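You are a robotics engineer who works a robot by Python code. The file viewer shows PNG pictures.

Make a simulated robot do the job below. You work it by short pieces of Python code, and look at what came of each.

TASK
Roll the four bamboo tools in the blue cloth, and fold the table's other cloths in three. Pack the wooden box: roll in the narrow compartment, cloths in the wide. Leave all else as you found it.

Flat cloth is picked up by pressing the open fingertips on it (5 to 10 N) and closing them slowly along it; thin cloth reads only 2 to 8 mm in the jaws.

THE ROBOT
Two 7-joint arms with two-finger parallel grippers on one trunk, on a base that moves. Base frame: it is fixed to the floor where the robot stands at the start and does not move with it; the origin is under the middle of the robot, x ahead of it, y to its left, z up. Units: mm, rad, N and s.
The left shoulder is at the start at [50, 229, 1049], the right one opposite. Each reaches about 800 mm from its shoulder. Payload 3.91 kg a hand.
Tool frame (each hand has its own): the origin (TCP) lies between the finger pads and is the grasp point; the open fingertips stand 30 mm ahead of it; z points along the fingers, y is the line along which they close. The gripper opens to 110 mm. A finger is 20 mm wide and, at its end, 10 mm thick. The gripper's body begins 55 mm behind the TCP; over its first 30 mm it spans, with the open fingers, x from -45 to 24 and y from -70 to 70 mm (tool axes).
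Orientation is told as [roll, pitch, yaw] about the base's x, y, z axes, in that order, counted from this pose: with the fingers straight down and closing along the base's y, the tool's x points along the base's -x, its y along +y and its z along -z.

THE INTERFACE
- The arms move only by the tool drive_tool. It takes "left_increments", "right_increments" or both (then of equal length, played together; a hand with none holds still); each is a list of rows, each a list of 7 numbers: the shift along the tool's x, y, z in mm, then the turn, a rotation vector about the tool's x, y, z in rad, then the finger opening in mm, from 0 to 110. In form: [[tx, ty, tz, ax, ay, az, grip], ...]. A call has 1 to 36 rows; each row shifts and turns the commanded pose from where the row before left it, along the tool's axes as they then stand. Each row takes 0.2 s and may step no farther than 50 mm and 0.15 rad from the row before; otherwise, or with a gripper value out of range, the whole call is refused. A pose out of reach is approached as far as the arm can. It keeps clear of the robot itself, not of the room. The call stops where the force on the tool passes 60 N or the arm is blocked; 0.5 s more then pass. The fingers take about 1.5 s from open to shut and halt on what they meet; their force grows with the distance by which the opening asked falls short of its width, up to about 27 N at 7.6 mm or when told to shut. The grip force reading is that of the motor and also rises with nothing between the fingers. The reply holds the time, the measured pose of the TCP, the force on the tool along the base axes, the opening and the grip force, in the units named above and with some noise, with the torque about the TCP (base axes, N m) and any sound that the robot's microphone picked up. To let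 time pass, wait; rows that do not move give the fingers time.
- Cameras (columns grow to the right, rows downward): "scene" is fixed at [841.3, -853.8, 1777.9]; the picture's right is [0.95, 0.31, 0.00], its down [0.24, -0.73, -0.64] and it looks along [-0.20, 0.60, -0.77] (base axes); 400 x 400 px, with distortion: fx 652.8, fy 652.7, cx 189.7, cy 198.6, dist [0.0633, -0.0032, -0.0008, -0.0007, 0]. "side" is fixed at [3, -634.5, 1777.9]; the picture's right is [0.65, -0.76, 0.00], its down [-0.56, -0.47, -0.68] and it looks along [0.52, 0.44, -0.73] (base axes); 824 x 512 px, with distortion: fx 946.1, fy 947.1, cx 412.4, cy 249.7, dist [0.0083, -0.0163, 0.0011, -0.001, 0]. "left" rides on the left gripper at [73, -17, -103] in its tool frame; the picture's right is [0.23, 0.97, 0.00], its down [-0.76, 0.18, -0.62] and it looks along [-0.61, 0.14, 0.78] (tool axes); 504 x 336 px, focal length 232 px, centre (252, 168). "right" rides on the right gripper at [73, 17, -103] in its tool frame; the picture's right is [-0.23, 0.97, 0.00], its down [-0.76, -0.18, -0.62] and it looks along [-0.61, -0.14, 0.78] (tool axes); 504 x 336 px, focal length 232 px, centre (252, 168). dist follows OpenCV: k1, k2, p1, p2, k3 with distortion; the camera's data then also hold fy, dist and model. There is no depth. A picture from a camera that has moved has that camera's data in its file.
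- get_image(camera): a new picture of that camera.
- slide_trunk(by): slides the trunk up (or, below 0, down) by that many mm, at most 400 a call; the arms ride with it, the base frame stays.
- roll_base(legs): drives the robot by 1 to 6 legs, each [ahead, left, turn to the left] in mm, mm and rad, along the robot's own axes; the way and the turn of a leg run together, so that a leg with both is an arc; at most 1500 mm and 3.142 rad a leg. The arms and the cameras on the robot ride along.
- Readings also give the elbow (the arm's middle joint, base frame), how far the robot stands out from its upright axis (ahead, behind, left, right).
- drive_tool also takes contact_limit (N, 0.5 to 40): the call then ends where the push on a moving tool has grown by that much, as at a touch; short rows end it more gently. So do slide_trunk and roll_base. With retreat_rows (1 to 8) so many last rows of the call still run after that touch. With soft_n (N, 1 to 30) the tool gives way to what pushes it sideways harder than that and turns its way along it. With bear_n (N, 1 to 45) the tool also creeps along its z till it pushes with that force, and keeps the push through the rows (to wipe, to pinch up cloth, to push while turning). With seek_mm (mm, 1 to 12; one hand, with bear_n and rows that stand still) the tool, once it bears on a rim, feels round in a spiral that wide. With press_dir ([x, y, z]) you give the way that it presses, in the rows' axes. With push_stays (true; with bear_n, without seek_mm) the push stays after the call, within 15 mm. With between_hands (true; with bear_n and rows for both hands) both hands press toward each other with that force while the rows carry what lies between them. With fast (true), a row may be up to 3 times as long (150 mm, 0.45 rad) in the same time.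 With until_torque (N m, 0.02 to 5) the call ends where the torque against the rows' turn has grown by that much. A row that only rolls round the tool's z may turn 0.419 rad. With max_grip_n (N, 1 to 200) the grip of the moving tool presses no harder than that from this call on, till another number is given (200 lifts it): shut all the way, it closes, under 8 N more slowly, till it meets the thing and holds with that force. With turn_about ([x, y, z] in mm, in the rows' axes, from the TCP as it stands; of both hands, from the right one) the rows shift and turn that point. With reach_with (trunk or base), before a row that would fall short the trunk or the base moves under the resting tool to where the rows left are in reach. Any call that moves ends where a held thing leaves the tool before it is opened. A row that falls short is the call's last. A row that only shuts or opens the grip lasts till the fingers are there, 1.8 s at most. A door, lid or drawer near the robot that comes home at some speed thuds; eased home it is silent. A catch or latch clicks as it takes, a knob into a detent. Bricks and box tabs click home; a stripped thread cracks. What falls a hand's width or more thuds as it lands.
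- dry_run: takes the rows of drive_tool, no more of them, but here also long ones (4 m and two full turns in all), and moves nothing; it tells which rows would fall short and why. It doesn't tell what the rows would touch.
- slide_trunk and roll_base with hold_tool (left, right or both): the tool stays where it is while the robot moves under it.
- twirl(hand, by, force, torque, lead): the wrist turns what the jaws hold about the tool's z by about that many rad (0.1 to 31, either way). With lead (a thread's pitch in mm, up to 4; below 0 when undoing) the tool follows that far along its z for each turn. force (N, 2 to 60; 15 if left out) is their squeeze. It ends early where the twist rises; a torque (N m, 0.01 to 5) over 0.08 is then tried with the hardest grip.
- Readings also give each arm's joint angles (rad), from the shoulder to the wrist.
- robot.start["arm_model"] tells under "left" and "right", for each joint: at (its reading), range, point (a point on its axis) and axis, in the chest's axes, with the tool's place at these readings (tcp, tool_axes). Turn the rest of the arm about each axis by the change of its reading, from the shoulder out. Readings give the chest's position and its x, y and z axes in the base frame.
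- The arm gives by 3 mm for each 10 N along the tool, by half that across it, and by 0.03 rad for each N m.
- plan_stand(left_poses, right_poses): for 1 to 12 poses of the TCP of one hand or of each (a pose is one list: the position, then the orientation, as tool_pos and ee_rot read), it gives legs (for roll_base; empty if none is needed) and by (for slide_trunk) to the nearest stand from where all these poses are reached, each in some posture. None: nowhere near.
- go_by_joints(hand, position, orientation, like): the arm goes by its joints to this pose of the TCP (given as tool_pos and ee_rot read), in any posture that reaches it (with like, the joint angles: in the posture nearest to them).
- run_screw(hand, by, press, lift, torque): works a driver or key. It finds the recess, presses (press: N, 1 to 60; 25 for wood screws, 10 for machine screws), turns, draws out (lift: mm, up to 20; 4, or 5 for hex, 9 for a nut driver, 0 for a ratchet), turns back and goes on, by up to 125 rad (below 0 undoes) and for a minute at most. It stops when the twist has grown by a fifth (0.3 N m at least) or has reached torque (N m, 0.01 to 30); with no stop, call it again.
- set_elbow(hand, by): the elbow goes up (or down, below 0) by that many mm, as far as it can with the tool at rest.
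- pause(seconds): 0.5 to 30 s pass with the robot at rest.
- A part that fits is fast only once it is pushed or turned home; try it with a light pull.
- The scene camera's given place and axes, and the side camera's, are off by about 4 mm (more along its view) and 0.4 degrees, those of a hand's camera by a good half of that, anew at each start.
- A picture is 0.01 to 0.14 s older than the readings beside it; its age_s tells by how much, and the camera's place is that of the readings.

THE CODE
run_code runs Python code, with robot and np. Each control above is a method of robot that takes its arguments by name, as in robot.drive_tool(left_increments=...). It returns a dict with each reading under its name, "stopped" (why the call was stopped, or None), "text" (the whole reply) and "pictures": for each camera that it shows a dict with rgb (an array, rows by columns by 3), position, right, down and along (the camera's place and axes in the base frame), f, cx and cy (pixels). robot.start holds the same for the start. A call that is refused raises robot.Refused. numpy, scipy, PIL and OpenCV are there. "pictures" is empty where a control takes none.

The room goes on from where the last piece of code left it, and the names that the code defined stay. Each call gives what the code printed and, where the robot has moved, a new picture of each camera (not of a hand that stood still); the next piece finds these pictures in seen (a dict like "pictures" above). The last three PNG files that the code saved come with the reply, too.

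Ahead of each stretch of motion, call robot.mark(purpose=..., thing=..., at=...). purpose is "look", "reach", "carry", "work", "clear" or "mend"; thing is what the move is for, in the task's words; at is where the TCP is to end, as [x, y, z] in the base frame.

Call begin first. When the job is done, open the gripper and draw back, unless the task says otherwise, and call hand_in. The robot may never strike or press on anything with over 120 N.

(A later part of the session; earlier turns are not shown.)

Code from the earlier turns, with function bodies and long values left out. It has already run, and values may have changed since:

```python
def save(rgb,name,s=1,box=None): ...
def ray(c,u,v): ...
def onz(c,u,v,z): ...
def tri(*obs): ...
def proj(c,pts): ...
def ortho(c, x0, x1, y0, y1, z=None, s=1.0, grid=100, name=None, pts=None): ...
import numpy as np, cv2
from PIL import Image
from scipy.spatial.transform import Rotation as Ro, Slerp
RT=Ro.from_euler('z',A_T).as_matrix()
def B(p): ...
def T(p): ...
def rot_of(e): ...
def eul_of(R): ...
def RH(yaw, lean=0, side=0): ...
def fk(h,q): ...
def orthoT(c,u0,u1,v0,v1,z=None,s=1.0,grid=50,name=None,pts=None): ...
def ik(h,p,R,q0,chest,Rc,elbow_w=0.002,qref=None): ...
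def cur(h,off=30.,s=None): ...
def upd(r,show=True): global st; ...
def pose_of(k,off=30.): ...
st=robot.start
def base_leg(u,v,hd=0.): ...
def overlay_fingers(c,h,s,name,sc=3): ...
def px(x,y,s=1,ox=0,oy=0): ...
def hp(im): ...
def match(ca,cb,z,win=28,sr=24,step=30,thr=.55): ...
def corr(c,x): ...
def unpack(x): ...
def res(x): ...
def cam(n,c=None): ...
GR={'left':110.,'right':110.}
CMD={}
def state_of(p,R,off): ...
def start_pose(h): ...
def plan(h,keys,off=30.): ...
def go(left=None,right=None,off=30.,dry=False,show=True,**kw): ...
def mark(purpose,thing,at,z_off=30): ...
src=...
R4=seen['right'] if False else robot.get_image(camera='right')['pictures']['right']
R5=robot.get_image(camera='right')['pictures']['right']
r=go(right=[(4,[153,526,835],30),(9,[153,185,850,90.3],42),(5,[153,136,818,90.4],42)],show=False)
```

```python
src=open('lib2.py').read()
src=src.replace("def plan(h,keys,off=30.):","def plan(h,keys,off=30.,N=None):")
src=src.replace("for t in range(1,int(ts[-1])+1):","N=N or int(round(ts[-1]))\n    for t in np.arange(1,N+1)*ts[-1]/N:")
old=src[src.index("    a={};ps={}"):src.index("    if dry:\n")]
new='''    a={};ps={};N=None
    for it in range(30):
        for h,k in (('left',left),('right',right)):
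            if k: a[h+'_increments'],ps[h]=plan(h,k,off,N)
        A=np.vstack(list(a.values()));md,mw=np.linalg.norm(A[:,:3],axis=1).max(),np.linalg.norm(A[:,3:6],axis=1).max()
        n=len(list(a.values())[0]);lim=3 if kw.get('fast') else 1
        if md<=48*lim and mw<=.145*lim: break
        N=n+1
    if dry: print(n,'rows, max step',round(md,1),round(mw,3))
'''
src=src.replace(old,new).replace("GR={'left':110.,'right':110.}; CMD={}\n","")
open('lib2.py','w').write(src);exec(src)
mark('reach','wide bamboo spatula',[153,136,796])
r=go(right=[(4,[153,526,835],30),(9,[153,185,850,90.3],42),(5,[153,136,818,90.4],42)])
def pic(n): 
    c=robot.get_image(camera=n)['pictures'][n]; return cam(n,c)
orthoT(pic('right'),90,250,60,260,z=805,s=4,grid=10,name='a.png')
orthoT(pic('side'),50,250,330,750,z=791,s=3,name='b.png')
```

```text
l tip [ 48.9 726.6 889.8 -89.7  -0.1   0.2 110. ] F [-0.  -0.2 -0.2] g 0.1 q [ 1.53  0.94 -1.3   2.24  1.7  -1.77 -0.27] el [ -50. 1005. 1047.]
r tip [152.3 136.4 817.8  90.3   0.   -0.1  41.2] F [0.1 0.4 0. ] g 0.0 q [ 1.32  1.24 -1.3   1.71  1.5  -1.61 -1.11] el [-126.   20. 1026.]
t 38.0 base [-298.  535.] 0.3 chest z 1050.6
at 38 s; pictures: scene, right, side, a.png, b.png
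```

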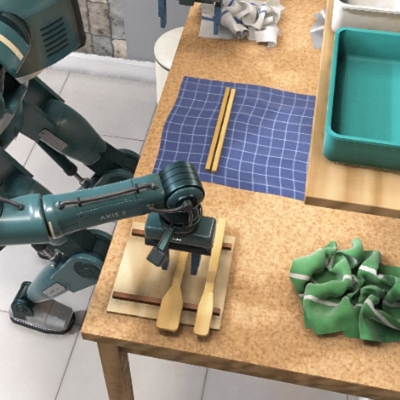

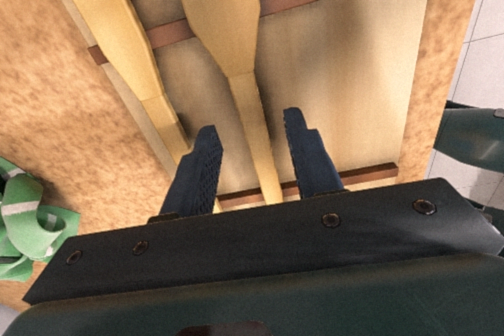

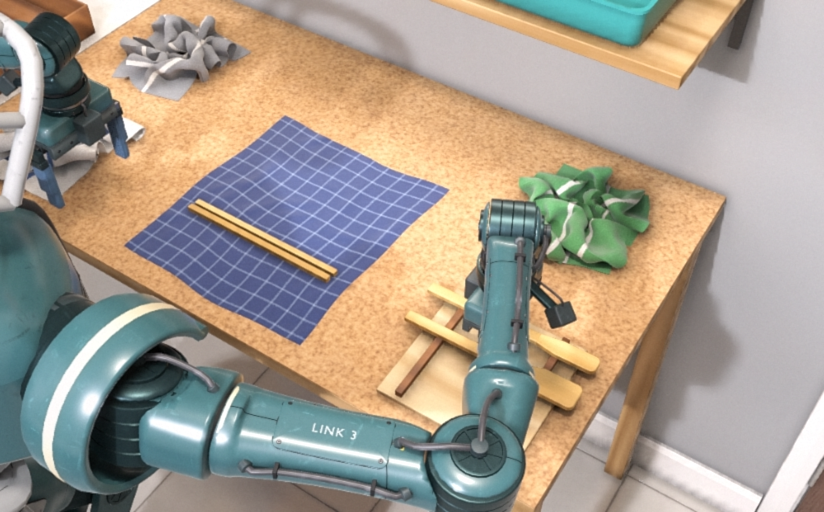

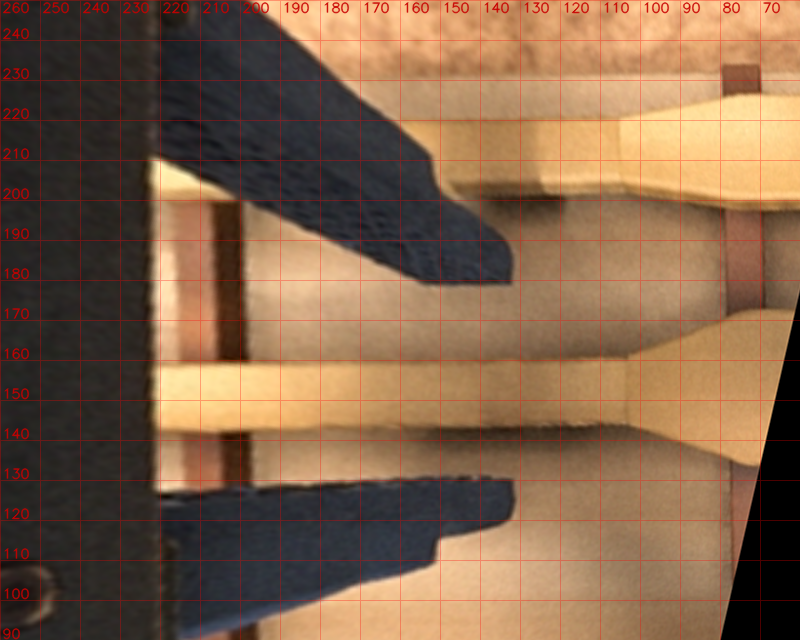

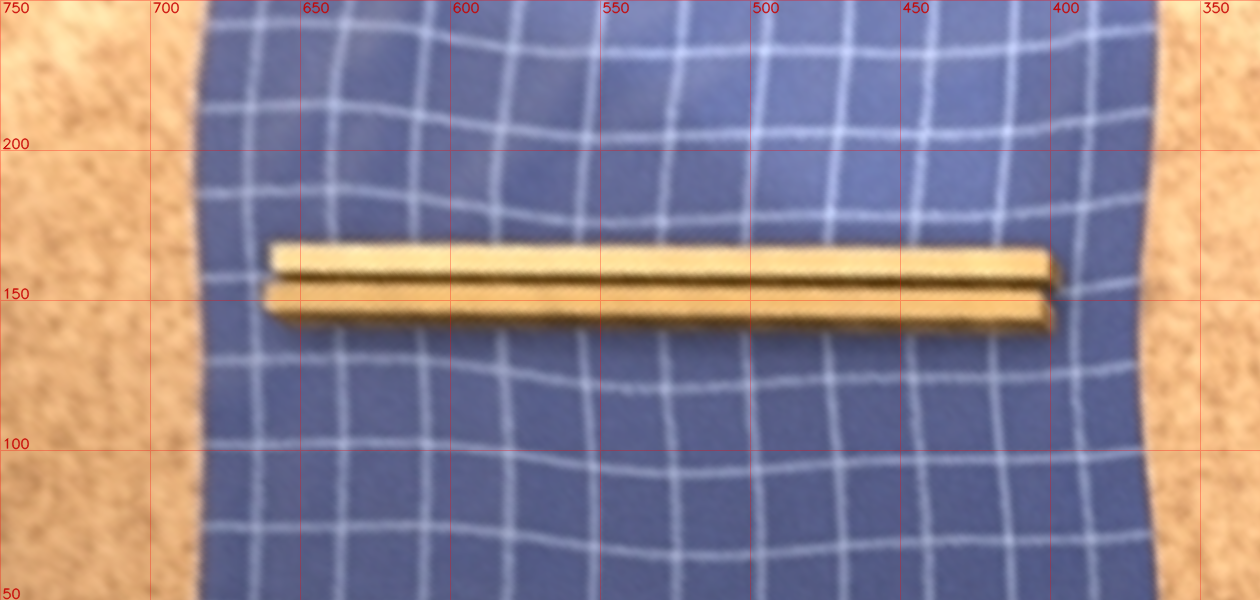

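```python
r=go(right=[(3,[152,136,798])],show=False)
r=go(right=[(1,None,0)],show=False);print(r['right_opening'],r['right_gripper_force'])
if 10<r['right_opening']<20:
    mark('carry','wide bamboo spatula',[159.3,522,793])
    r=go(right=[(4,[152,150,840]),(9,[158,465,845,89.7]),(5,[159.3,522,803,89.6])],show=False)
    r=go(right=[(3,[159.3,522,790])],contact_limit=2.5)
```

```text
14.9 27.3
STOPPED: stopped in row 3 (right hand): the force on the tool changed by as much as was asked; the commanded pose now lies on the row's line, as far along as the tool got
l tip [ 48.7 726.6 889.7 -89.7  -0.1   0.2 110. ] F [-0.3  0.2  0.6] g 0.1 q [ 1.52  0.94 -1.3   2.24  1.7  -1.77 -0.27] el [ -50. 1005. 1048.]
r tip [159.  522.2 792.7  89.7   0.2  -0.2  14.9] F [-0.5  0.2  1.5] g 27.4 q [ 1.37  0.28 -1.44  1.57  1.38 -1.64 -0.29] el [ 54. 241. 994.]
t 45.4 base [-298.  535.] 0.3 chest z 1051.5
at 45 s; pictures: scene, right, side
```

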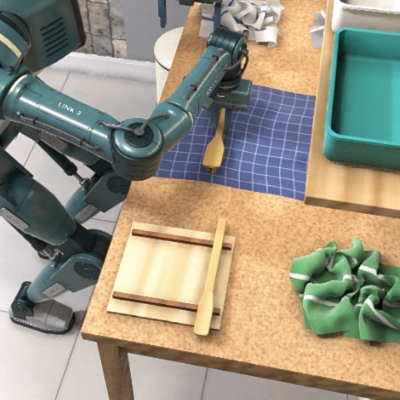

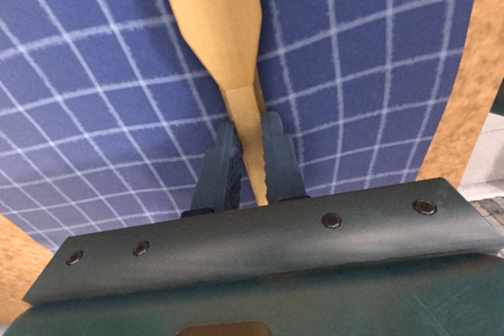

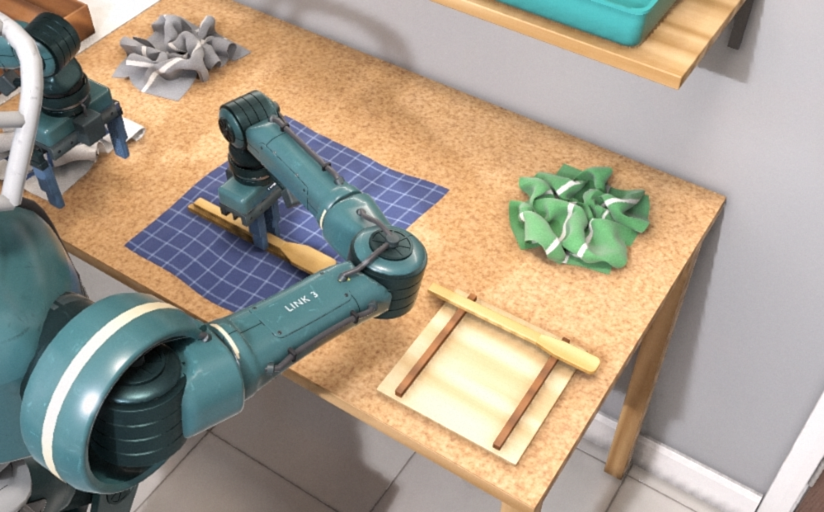

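```python
mark('clear','wide bamboo spatula',[159,522,794])
r=go(right=[(1,[159.2,522.2,793.7],0),(1,None,30)],show=False)
mark('reach','narrow bamboo spatula',[210.5,138,798])
r=go(right=[(4,[160,514,840],34),(9,[205,185,850,90.3],42),(4,[210.5,138,822,90.4],42),(3,[210.5,138,798.5],42)])
c=pic('right');orthoT(c,150,270,60,260,z=805,s=4,grid=10,name='a.png')
orthoT(pic('side'),50,250,330,750,z=799,s=3,name='b.png')
```

```text
l tip [ 48.9 726.6 889.8 -89.7  -0.1   0.2 110. ] F [0.1 0.5 0.2] g 0.0 q [ 1.52  0.94 -1.3   2.24  1.7  -1.77 -0.27] el [ -50. 1005. 1048.]
r tip [208.5 137.  800.   90.1   0.2   0.3  42. ] F [-0.3 -0.3 -0.6] g 0.1 q [ 1.33  1.06 -1.32  1.44  1.44 -1.6  -1.2 ] el [ -78.   46. 1016.]
t 50.6 base [-298.  535.] 0.3 chest z 1051.7
at 51 s; pictures: scene, right, side, a.png, b.png
```

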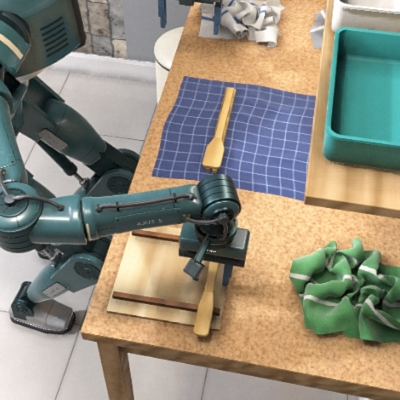

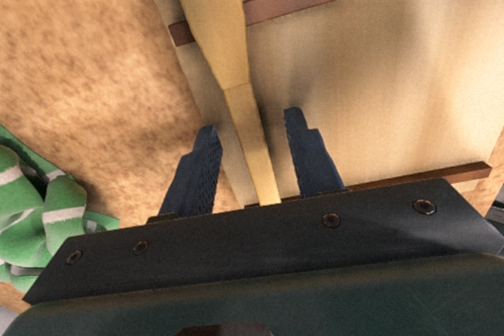

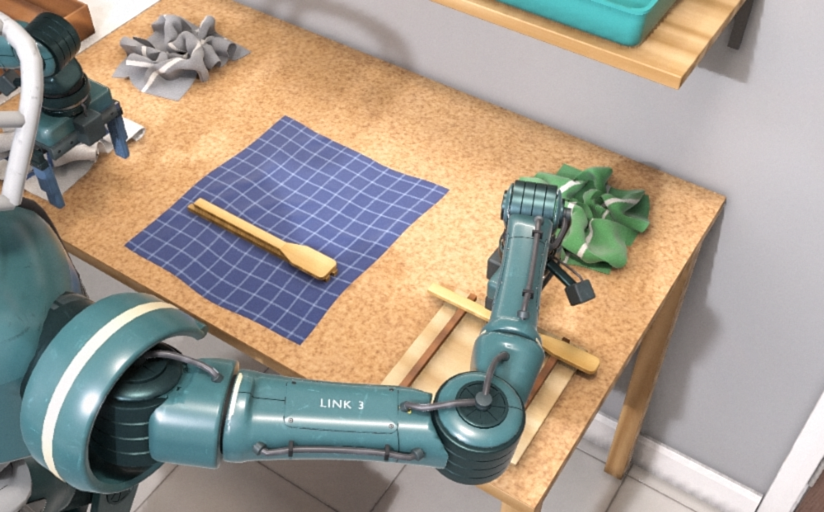

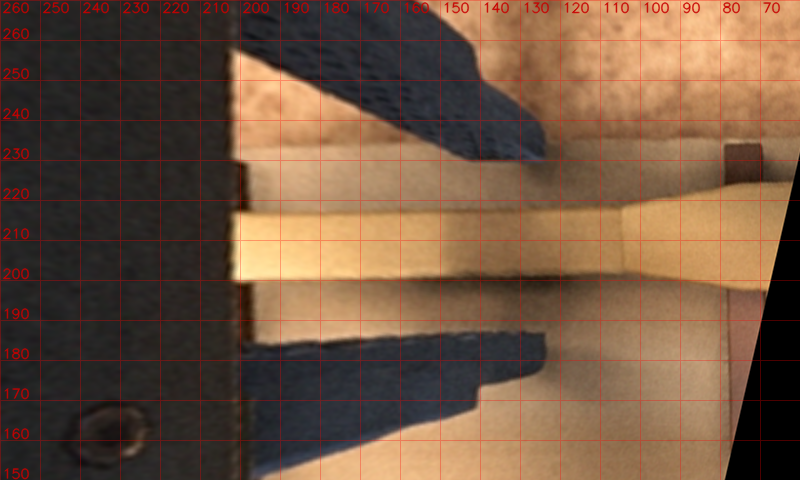

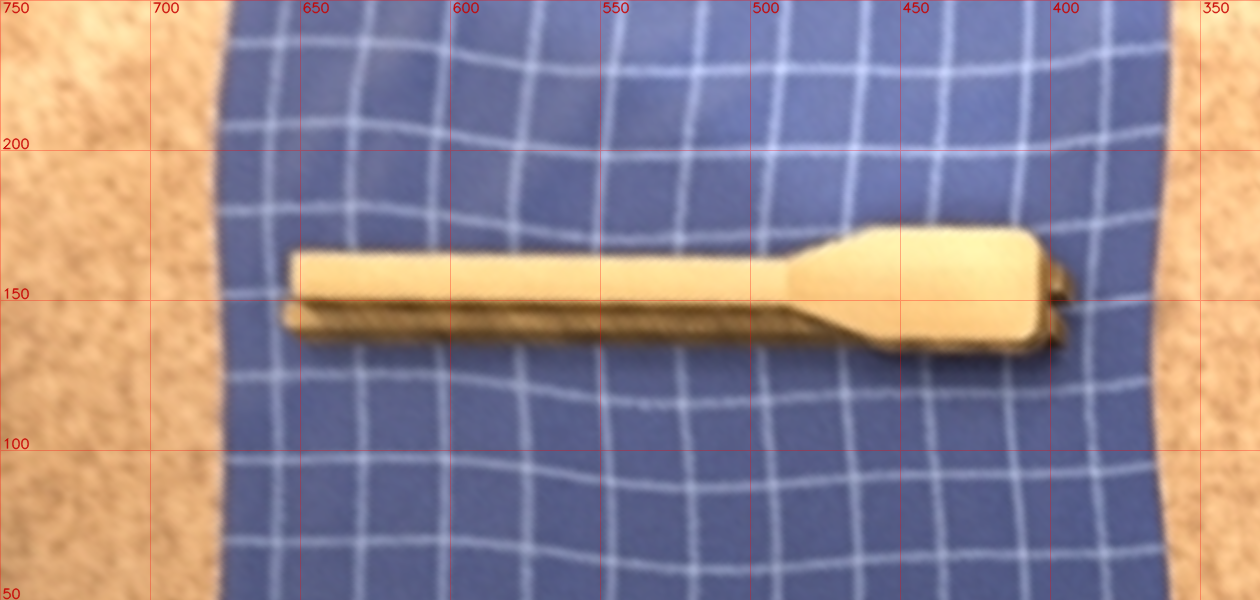

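```python
src=open('lib2.py').read()
src=src.replace("""        if np.linalg.norm(p-pm)<4 and np.linalg.norm(Ro.from_matrix(R@Rm.T).as_rotvec())<.03: return p,R
""","""        w=Ro.from_matrix(Rm@R.T).as_rotvec()
        if np.linalg.norm(w)<.025: return pm,Ro.from_rotvec(w*.3).as_matrix()@R
""")
src=src.replace("""        if r['stopped'] or 'bear_n' in kw or 'soft_n' in kw: CMD.pop(h,None)
        else: CMD[h]=ps[h][-1]""","""        CMD[h]=ps[h][-1]""")
src=src.replace("if len(S_)==1: S_[0][3]","if len(S_)==1 and k[1] is not None: S_[0][3]")
open('lib2.py','w').write(src);exec(src)
r=go(right=[(1,None,0)],show=False);print(r['right_opening'],r['right_gripper_force'])
if 10<r['right_opening']<20:
    mark('carry','narrow bamboo spatula',[159.3,523,803])
    r=go(right=[(4,[207,152,842]),(9,[164,465,850,89.7,0,0]),(5,[159,523,812,89.6])],show=False)
    r=go(right=[(3,[159,523,799])],contact_limit=2.5)
```

```text
14.9 27.3
STOPPED: stopped in row 3 (right hand): the force on the tool changed by as much as was asked; the commanded pose now lies on the row's line, as far along as the tool got
l tip [ 48.8 726.6 889.8 -89.7  -0.1   0.2 110. ] F [ 0.   0.  -0.1] g 0.1 q [ 1.53  0.94 -1.3   2.24  1.7  -1.77 -0.27] el [ -50. 1005. 1047.]
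r tip [159.6 523.4 800.8  89.6  -0.   -0.2  14.9] F [-0.8 -0.2  0. ] g 26.7 q [ 1.38  0.28 -1.42  1.57  1.38 -1.67 -0.28] el [ 55. 242. 994.]
t 57.1 base [-298.  535.] 0.3 chest z 1050.4
at 57 s; pictures: scene, right, side
```

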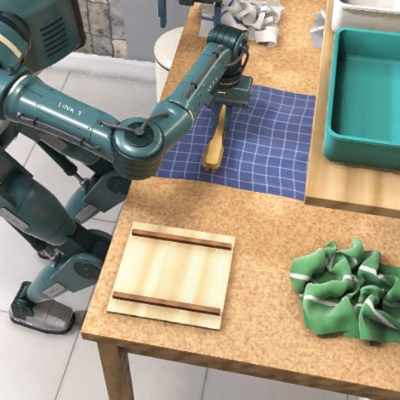

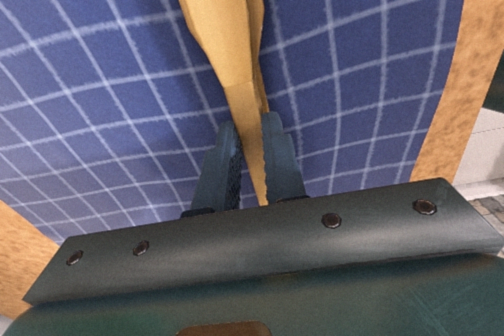

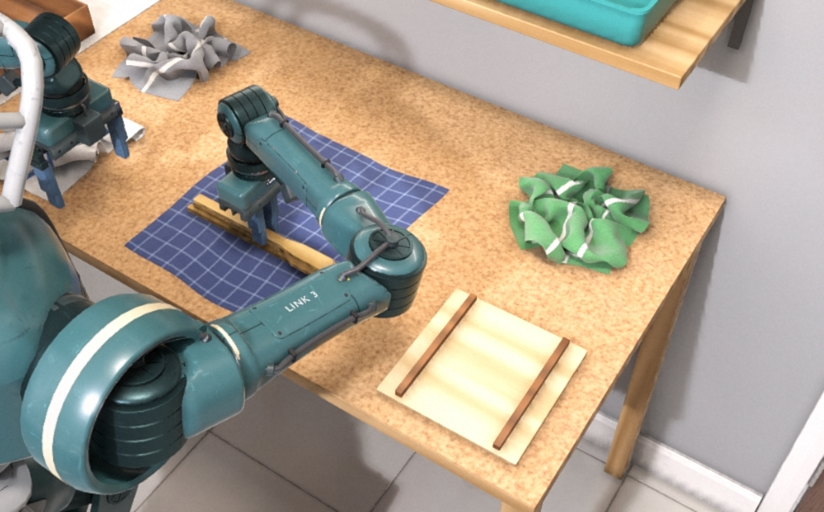

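```python
CMD['left']=(np.array(st['left_tool_pos']),rot_of(st['left_ee_rot']))
mark('clear','narrow bamboo spatula',[159,523,802])
r=go(right=[(1,[159.6,523.4,801.8],0),(1,None,30)],show=False)
mark('reach','blue cloth',[65,428,782])
r=go(right=[(4,[156,520,838],32),(6,[75,438,826,90,0,0],36),(4,[64.5,428,789],36)],
     left=[(4,[52,715,880,-90,0,0],85),(6,[64,646,820],36),(4,[66,638,789],36)])
```

```text
l tip [ 65.2 638.1 789.5 -90.2   0.3  -0.   35.5] F [ 0.1  0.2 -0.1] g 0.0 q [ 1.35  0.63 -1.47  2.09  1.4  -1.63 -0.13] el [  8. 933. 995.]
r tip [ 64.  427.9 789.6  90.1  -0.1  -0.1  35.9] F [-0.4 -0.5 -0.5] g 0.1 q [ 1.27  0.65 -1.39  2.12  1.36 -1.69 -0.14] el [  4. 134. 978.]
t 61.0 base [-298.  535.] 0.3 chest z 1050.4
at 61 s; pictures: scene, right, left, side
```

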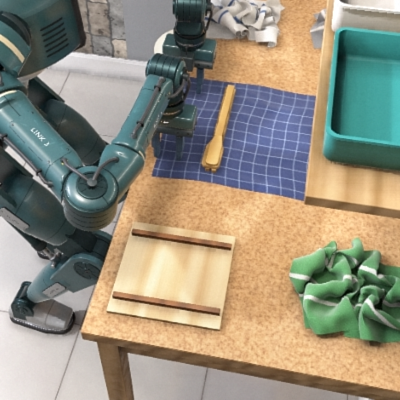

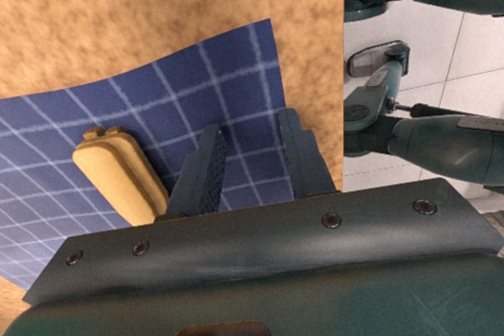

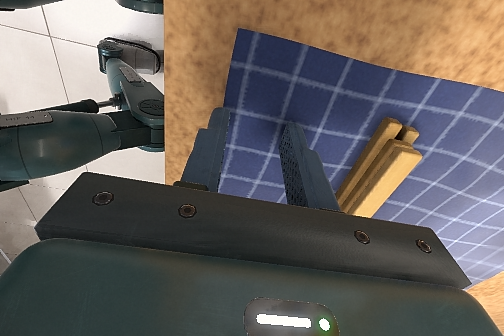

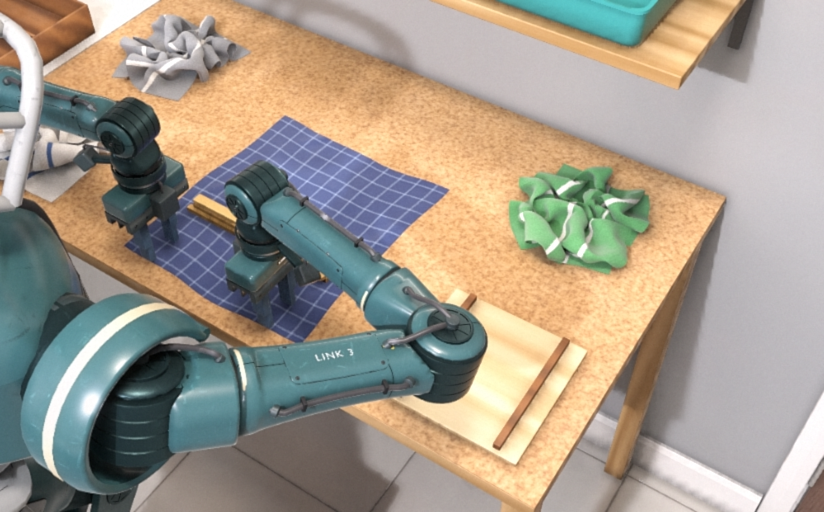

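```python
mark('work','blue cloth',[84,428,782])
r=go(right=[(2,[67,428,786]),(3,None)],left=[(2,[69,638,786]),(3,None)],bear_n=7)
```

```text
l tip [ 68.6 638.5 782.5 -90.2   0.   -0.   35.3] F [-3.   0.8  6.7] g 0.0 q [ 1.34  0.63 -1.48  2.08  1.38 -1.62 -0.15] el [  7. 933. 991.]
r tip [ 66.2 428.5 782.6  90.1  -0.2  -0.2  35.9] F [-3.1 -2.2  8.3] g 0.0 q [ 1.26  0.65 -1.4   2.1   1.35 -1.68 -0.15] el [  3. 135. 974.]
t 62.2 base [-298.  535.] 0.3 chest z 1050.4
at 62 s; pictures: scene, right, left, side
```

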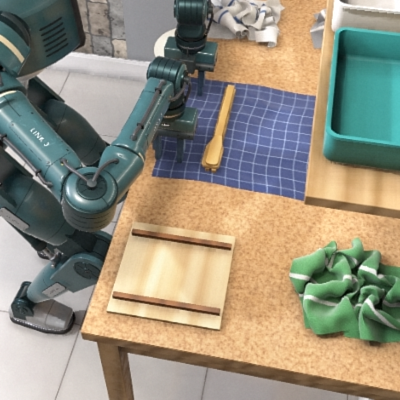

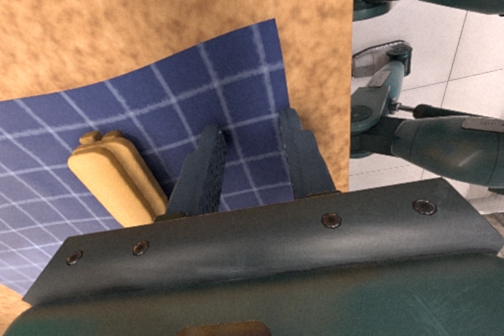

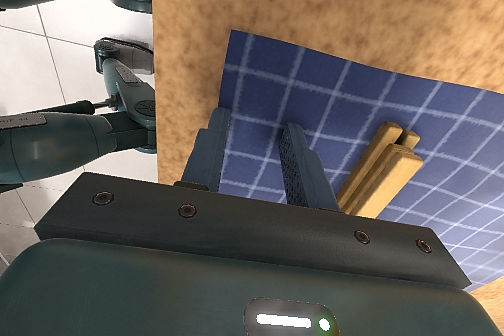

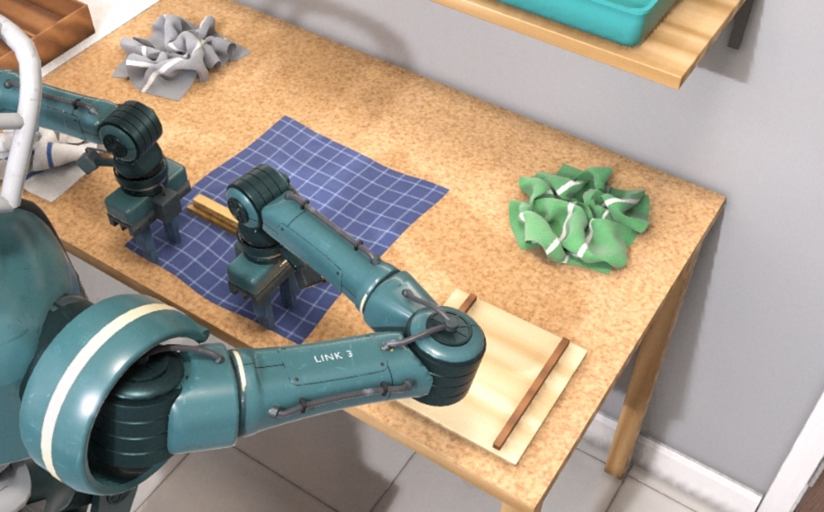

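```python
def pinch(hands,shift=None,n=8,force=7,show=True):
    """close from the present opening while bearing; shift: table-frame (du,dv) per hand"""
    a={}
    for h in hands:
        R=rot_of(st[h+'_ee_rot']);d=np.zeros(3)
        if shift and h in shift: d=R.T@RT@np.r_[shift[h],0]/n
        g0=GR[h]
        a[h+'_increments']=[[*map(float,d),0,0,0,float(g0*(1-(i+1)/n))] for i in range(n)]+[[0,0,0,0,0,0,0]]*2
        GR[h]=0.
    return upd(robot.drive_tool(**a,bear_n=force),show)
r=pinch(['left','right'],dict(left=(15,0),right=(15,0)))
def hands(name='a.png',box=(130,40,390,230),s=3):
    ims=[np.array(Image.fromarray(pic(h)['rgb']).crop(box).resize(((box[2]-box[0])*s,(box[3]-box[1])*s),Image.LANCZOS)) for h in ('left','right')]
    Image.fromarray(np.hstack(ims)).save(name)
hands()
```

```text
l tip [ 83.  637.5 782.7 -90.2   0.1  -0.1   2.1] F [-3.4 -0.2  6.7] g 4.8 q [ 1.34  0.62 -1.48  2.02  1.39 -1.62 -0.19] el [ 11. 929. 992.]
r tip [ 80.7 429.4 782.6  90.1  -0.3  -0.    1.7] F [-3.4  0.7  6. ] g 27.4 q [ 1.26  0.64 -1.4   2.05  1.35 -1.68 -0.18] el [  7. 139. 975.]
t 64.4 base [-298.  535.] 0.3 chest z 1050.4
at 64 s; pictures: scene, right, left, side, a.png
```

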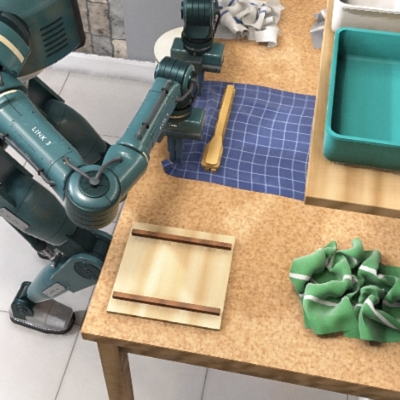

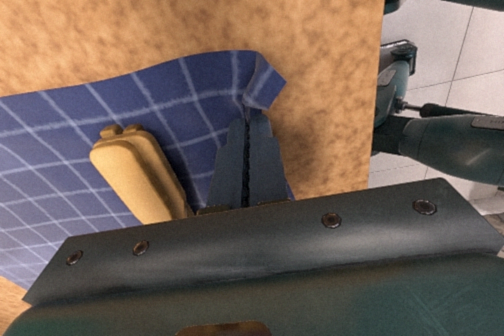

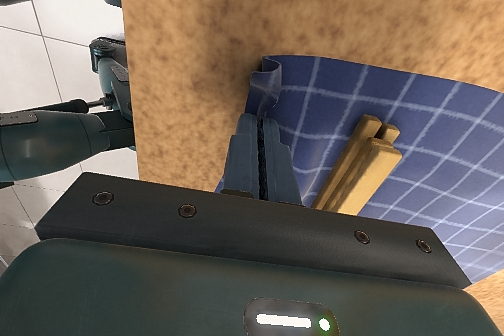

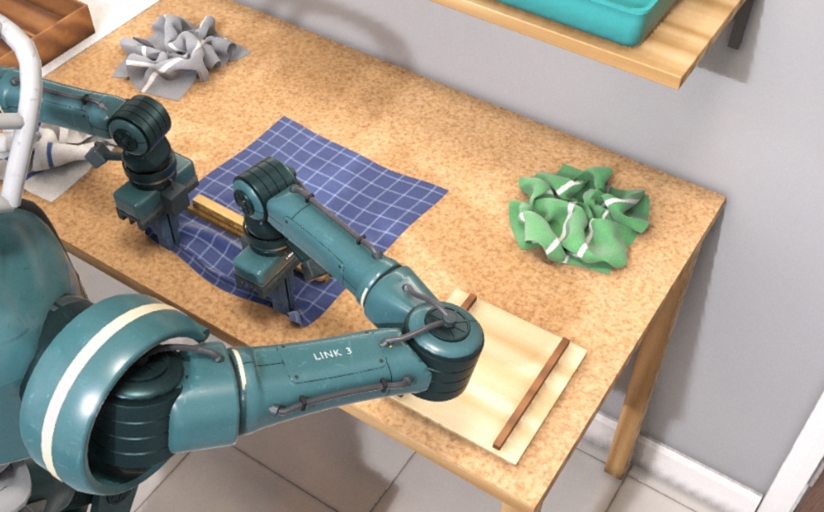

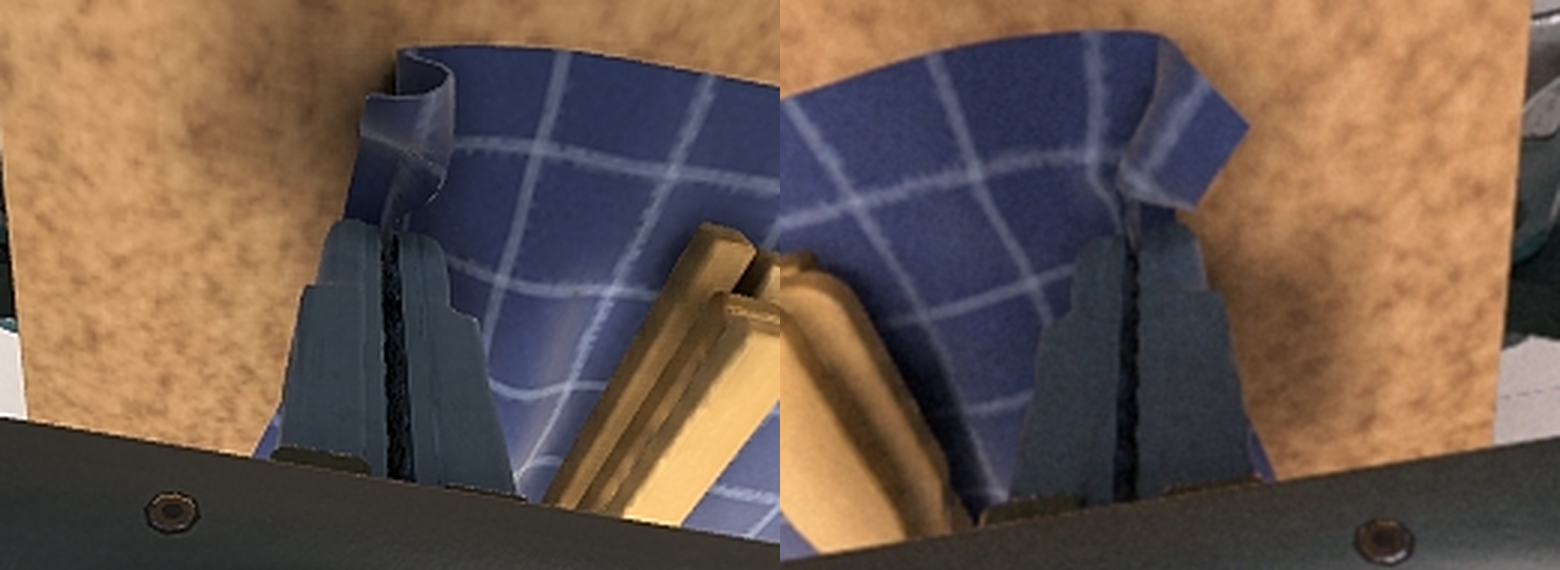

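```python
mark('work','blue cloth',[188,429,813])
def arc(v,du=0): return [(3,[96+du,v,815,None,4,0]),(3,[135+du,v,840,None,15]),(3,[170+du,v,832,None,27]),(3,[187+du,v,814,None,33])]
r=go(left=arc(637.5,1),right=arc(429.4))
hands()
```

```text
l tip [189.4 638.4 810.1 -90.1  32.8  -0.2   2.1] F [-0.1  0.   0.5] g 4.5 q [ 1.5   0.19 -1.64  0.86  1.93 -1.92 -0.87] el [  60.  805. 1027.]
r tip [188.6 428.4 810.4  90.   32.9   0.3   1.7] F [-0.1 -0.4 -0.9] g 27.2 q [ 1.49  0.22 -1.61  0.88  1.91 -1.92 -0.85] el [  62.  259. 1024.]
t 67.3 base [-298.  535.] 0.3 chest z 1049.3
at 67 s; pictures: scene, right, left, side, a.png
```

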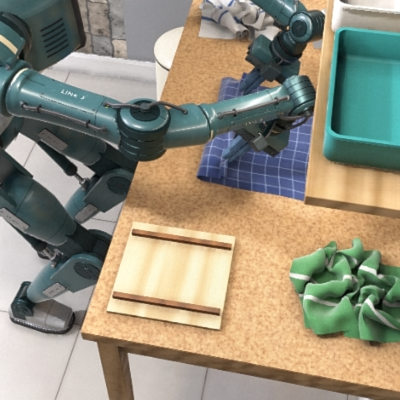

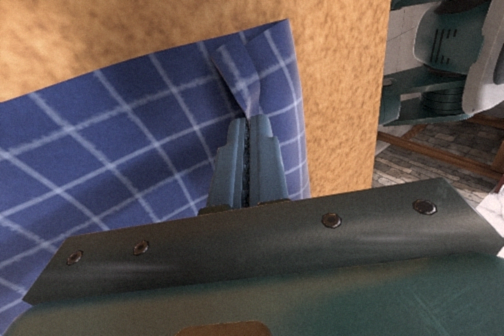

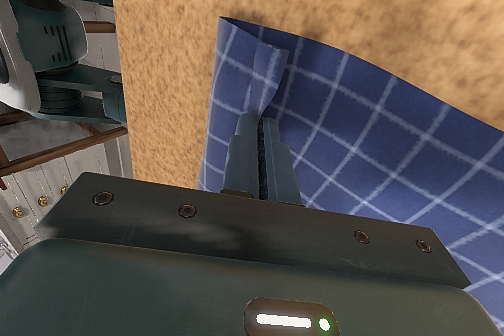

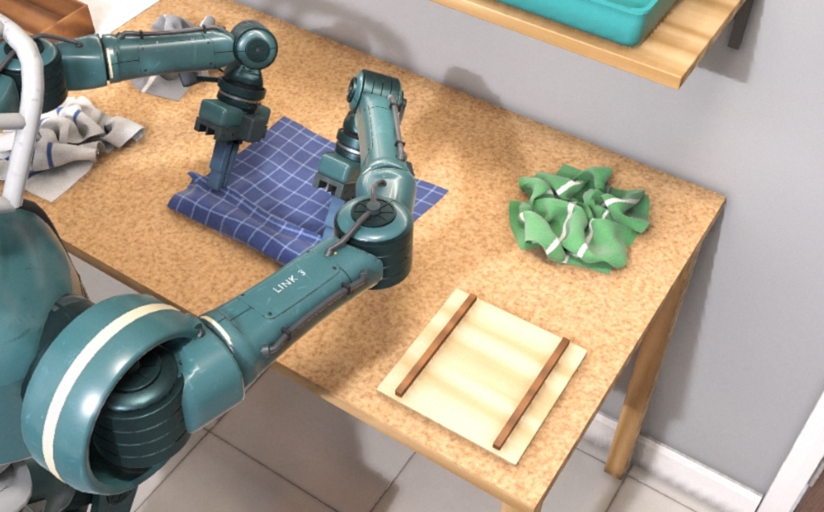

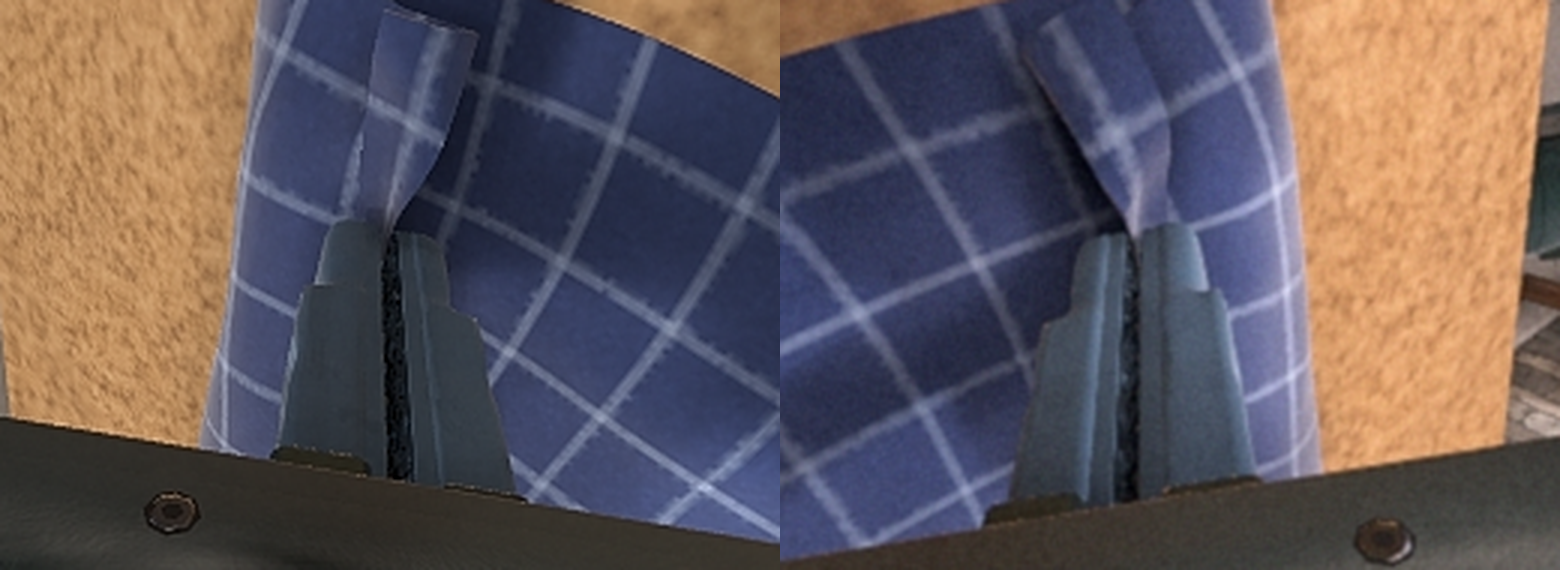

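```python
def chk(h,states,dz=0,base=None,q0=None,off=30,pr=True):
    chest=np.array(st['chest position'])+[0,0,dz];Rc=np.array(st['chest axes']).T
    if base is not None: chest=B([base[0],base[1],chest[2]]);Rc=RT@Ro.from_euler('z',base[2],degrees=True).as_matrix()
    q=np.array(st[h+'_joint angles'] if q0 is None else q0);out=[]
    for s in states:
        p,R_=pose_of(s,off);q,e,er,el=ik(h,p,R_,q,chest,Rc);out.append((q,e,er))
        if pr: print(h[0],s,q,'err',round(e,1),round(er,3),'el',T(el).round())
    return out
for dz in (0,60):
  for u in (100,130):
    chk('right',[[u,452,800,90,l,0] for l in (45,55,62)],dz)
chk('right',[[u,452,790,90,l,0] for u,l in ((130,0),(130,-35),(100,-35),(100,-45))])
print(st['chest axes'])
```

```text
r [100, 452, 800, 90, 45, 0] [ 1.41  0.3  -1.61  1.18  2.08 -1.92 -0.61] err 0.0 0.0 el [ 54. 234. 999.]
r [100, 452, 800, 90, 55, 0] [ 1.43  0.21 -1.77  0.97  2.27 -2.   -0.73] err 0.0 0.0 el [  60.  263. 1004.]
r [100, 452, 800, 90, 62, 0] [ 1.56  0.06 -2.24  0.81  2.68 -2.   -0.95] err 0.1 0.001 el [  66.  305. 1033.]
r [130, 452, 800, 90, 45, 0] [ 1.41  0.22 -1.6   0.98  2.05 -1.98 -0.72] err 0.0 0.0 el [  59.  260. 1000.]
r [130, 452, 800, 90, 55, 0] [ 1.55  0.04 -2.16  0.71  2.55 -2.   -0.97] err 0.1 0.001 el [  66.  312. 1032.]
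r [130, 452, 800, 90, 62, 0] [ 1.59 -0.04 -2.48  0.67  2.85 -2.   -1.09] err 8.5 0.056 el [  65.  331. 1041.]
r [100, 452, 800, 90, 45, 0] [ 1.31  0.26 -1.64  1.09  2.   -1.86 -0.7 ] err 0.0 0.0 el [  50.  246. 1030.]
r [100, 452, 800, 90, 55, 0] [ 1.28  0.15 -1.69  0.83  2.1  -2.   -0.81] err 0.0 0.0 el [  52.  280. 1019.]
r [100, 452, 800, 90, 62, 0] [ 1.41 -0.02 -2.3   0.6   2.64 -2.   -1.06] err 0.2 0.001 el [  59.  330. 1046.]
r [130, 452, 800, 90, 45, 0] [ 1.32  0.17 -1.64  0.86  1.97 -1.92 -0.82] err 0.0 0.0 el [  55.  275. 1031.]
r [130, 452, 800, 90, 55, 0] [ 1.4  -0.04 -2.19  0.49  2.48 -2.   -1.08] err 0.2 0.002 el [  58.  337. 1044.]
r [130, 452, 800, 90, 62, 0] [ 1.43 -0.1  -2.56  0.47  2.85 -2.   -1.17] err 10.7 0.062 el [  58.  351. 1050.]
r [130, 452, 790, 90, 0, 0] [ 1.46  0.53 -1.56  1.83  1.46 -1.55 -0.27] err 0.0 0.0 el [  32.  168. 1018.]
r [130, 452, 790, 90, -35, 0] [ 1.38  0.58 -1.69  2.25  0.7  -1.58  0.14] err 0.0 0.0 el [ 21. 153. 997.]
r [100, 452, 790, 90, -35, 0] [ 1.37  0.57 -1.7   2.34  0.68 -1.66  0.21] err 0.0 0.0 el [ 22. 156. 992.]
r [100, 452, 790, 90, -45, 0] [ 1.34  0.54 -1.81  2.39  0.42 -1.74  0.3 ] err 0.0 0.0 el [ 24. 164. 981.]
[[0.991, 0.1338, -0.0002], [-0.1338, 0.991, 0.0], [0.0002, 0.0, 1.0]]
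at 67 s; pictures: none, as the robot has not moved
```

```python
VR,VL=447,615
mark('clear','blue cloth',[195,429,815])
r=go(left=[(3,[195,None,813],26)],right=[(3,[194,None,813],26)],show=False)
mark('reach','blue cloth',[160,VR,800])
r=go(left=[(3,[205,632,840,None,27,0],40),(8,[152,VL,845,-90,-15],66)],right=[(3,[204,433,840,None,27,0],40),(8,[151,VR,845,90,-15],66)])
def views(u0=0,u1=450,v0=330,v1=750,z=783,s=2,name='b.png',cs=('side','scene')):
    Image.fromarray(np.hstack([orthoT(pic(n),u0,u1,v0,v1,z=z,s=s) for n in cs])).save(name)
views(z=795,cs=('left','right'),u0=50,u1=300,s=2)
save(pic('scene')['rgb'],'a.png',6,(150,60,320,210))
```

```text
l tip [151.9 615.1 845.3 -90.  -15.2   0.   66.6] F [ 0.1 -0.2 -0.8] g 0.1 q [ 1.69  0.54 -1.68  1.96  1.38 -1.45 -0.13] el [  27.  907. 1081.]
r tip [151.2 446.7 845.2  89.8 -15.1  -0.1  65.5] F [-0.3 -0.5 -0.2] g 0.0 q [ 1.66  0.58 -1.65  1.99  1.36 -1.48 -0.14] el [  26.  154. 1073.]
t 70.8 base [-298.  535.] 0.3 chest z 1050.5
at 71 s; pictures: scene, right, left, side, b.png, a.png
```

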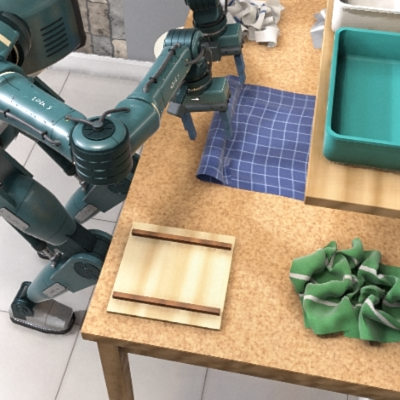

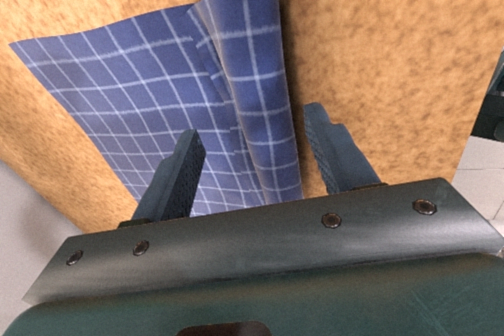

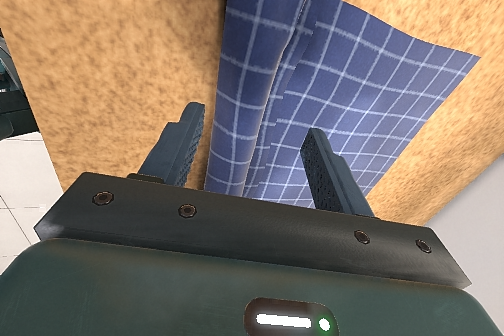

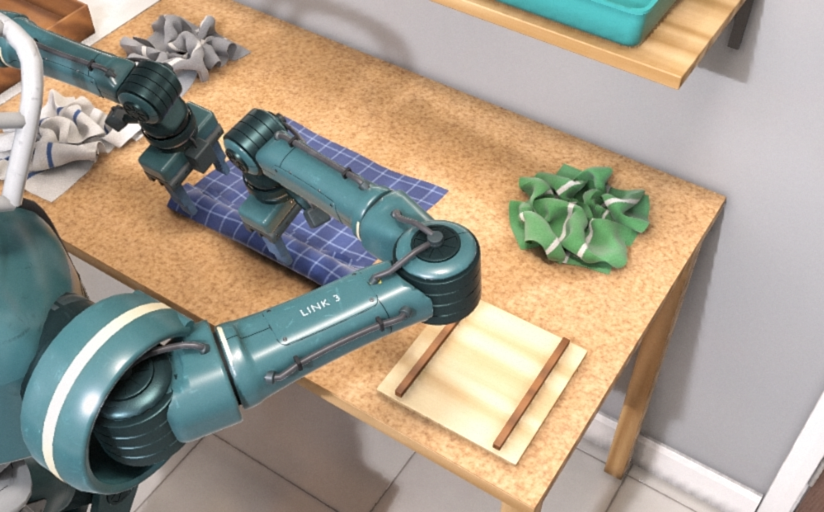

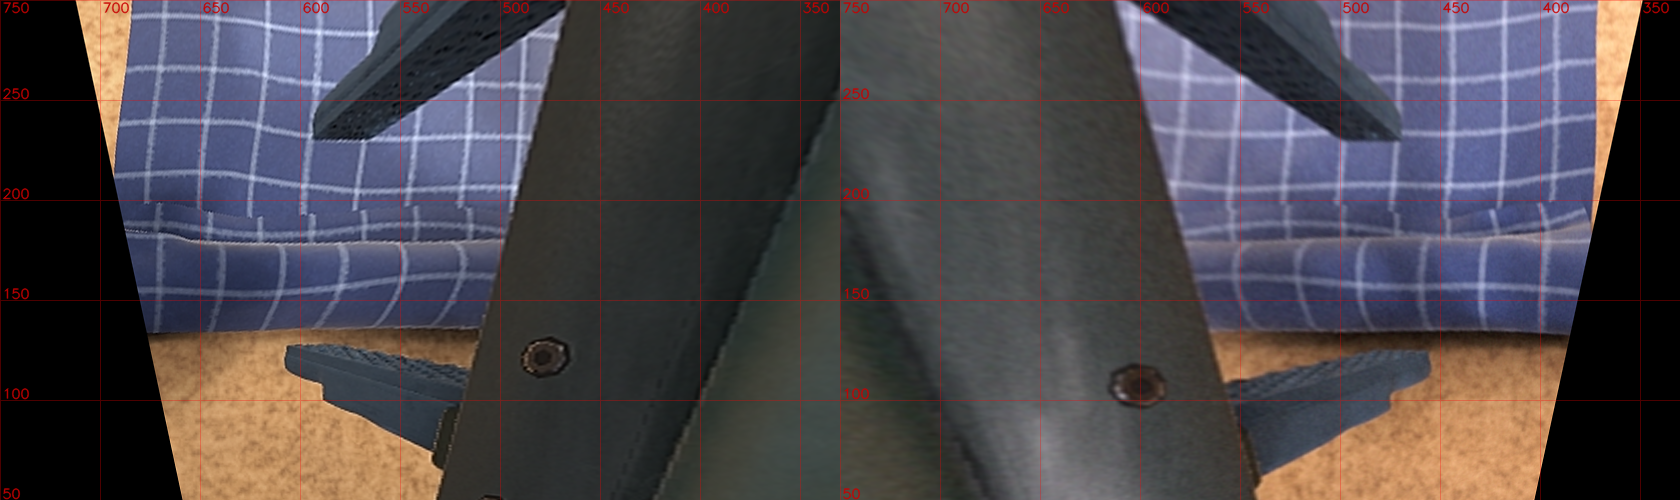

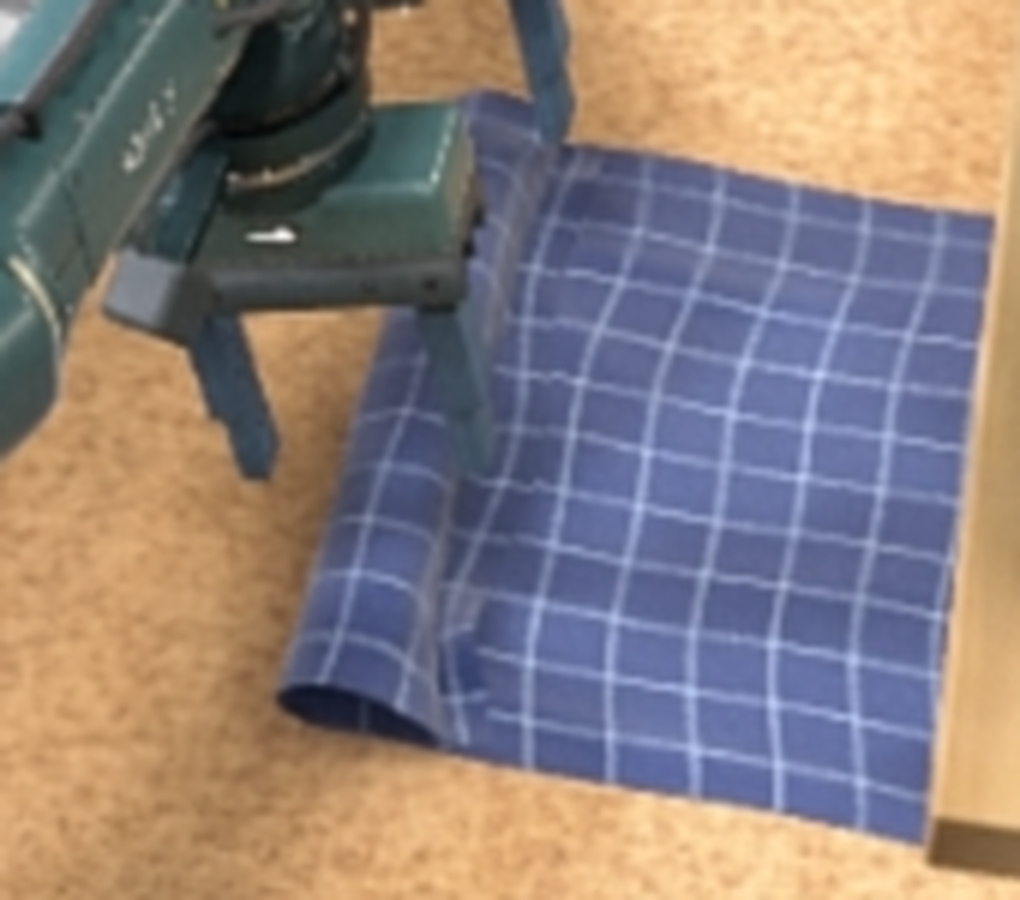

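```python
mark('reach','blue cloth with tools',[159,VR,787])
r=go(left=[(4,[158,VL,800,None,-9],62),(2,[159,VL,789.5,None,-7],62)],right=[(4,[158,VR,800,None,-9],62),(2,[159,VR,789.5,None,-7],62)],show=False)
mark('work','blue cloth with tools',[159,VR,786])
r=go(left=[(1,None,45),(3,[159,VL,786.5],0),(2,None,0)],right=[(1,None,50),(3,[159,VR,787],0),(2,None,0)],max_grip_n=12)
hands(box=(110,0,400,230))
```

```text
l tip [158.4 614.9 789.7 -90.   -6.9   0.2  21.6] F [-0.4 -0.1  4.7] g 10.3 q [ 1.58  0.5  -1.72  1.81  1.43 -1.39 -0.25] el [  35.  896. 1051.]
r tip [158.6 446.8 788.5  89.7  -6.9  -0.1  40.3] F [-0.2 -0.1  2.2] g 10.6 q [ 1.56  0.54 -1.7   1.83  1.41 -1.41 -0.25] el [  33.  166. 1046.]
t 75.8 base [-298.  535.] 0.3 chest z 1050.4
at 76 s; pictures: scene, right, left, side, a.png
```

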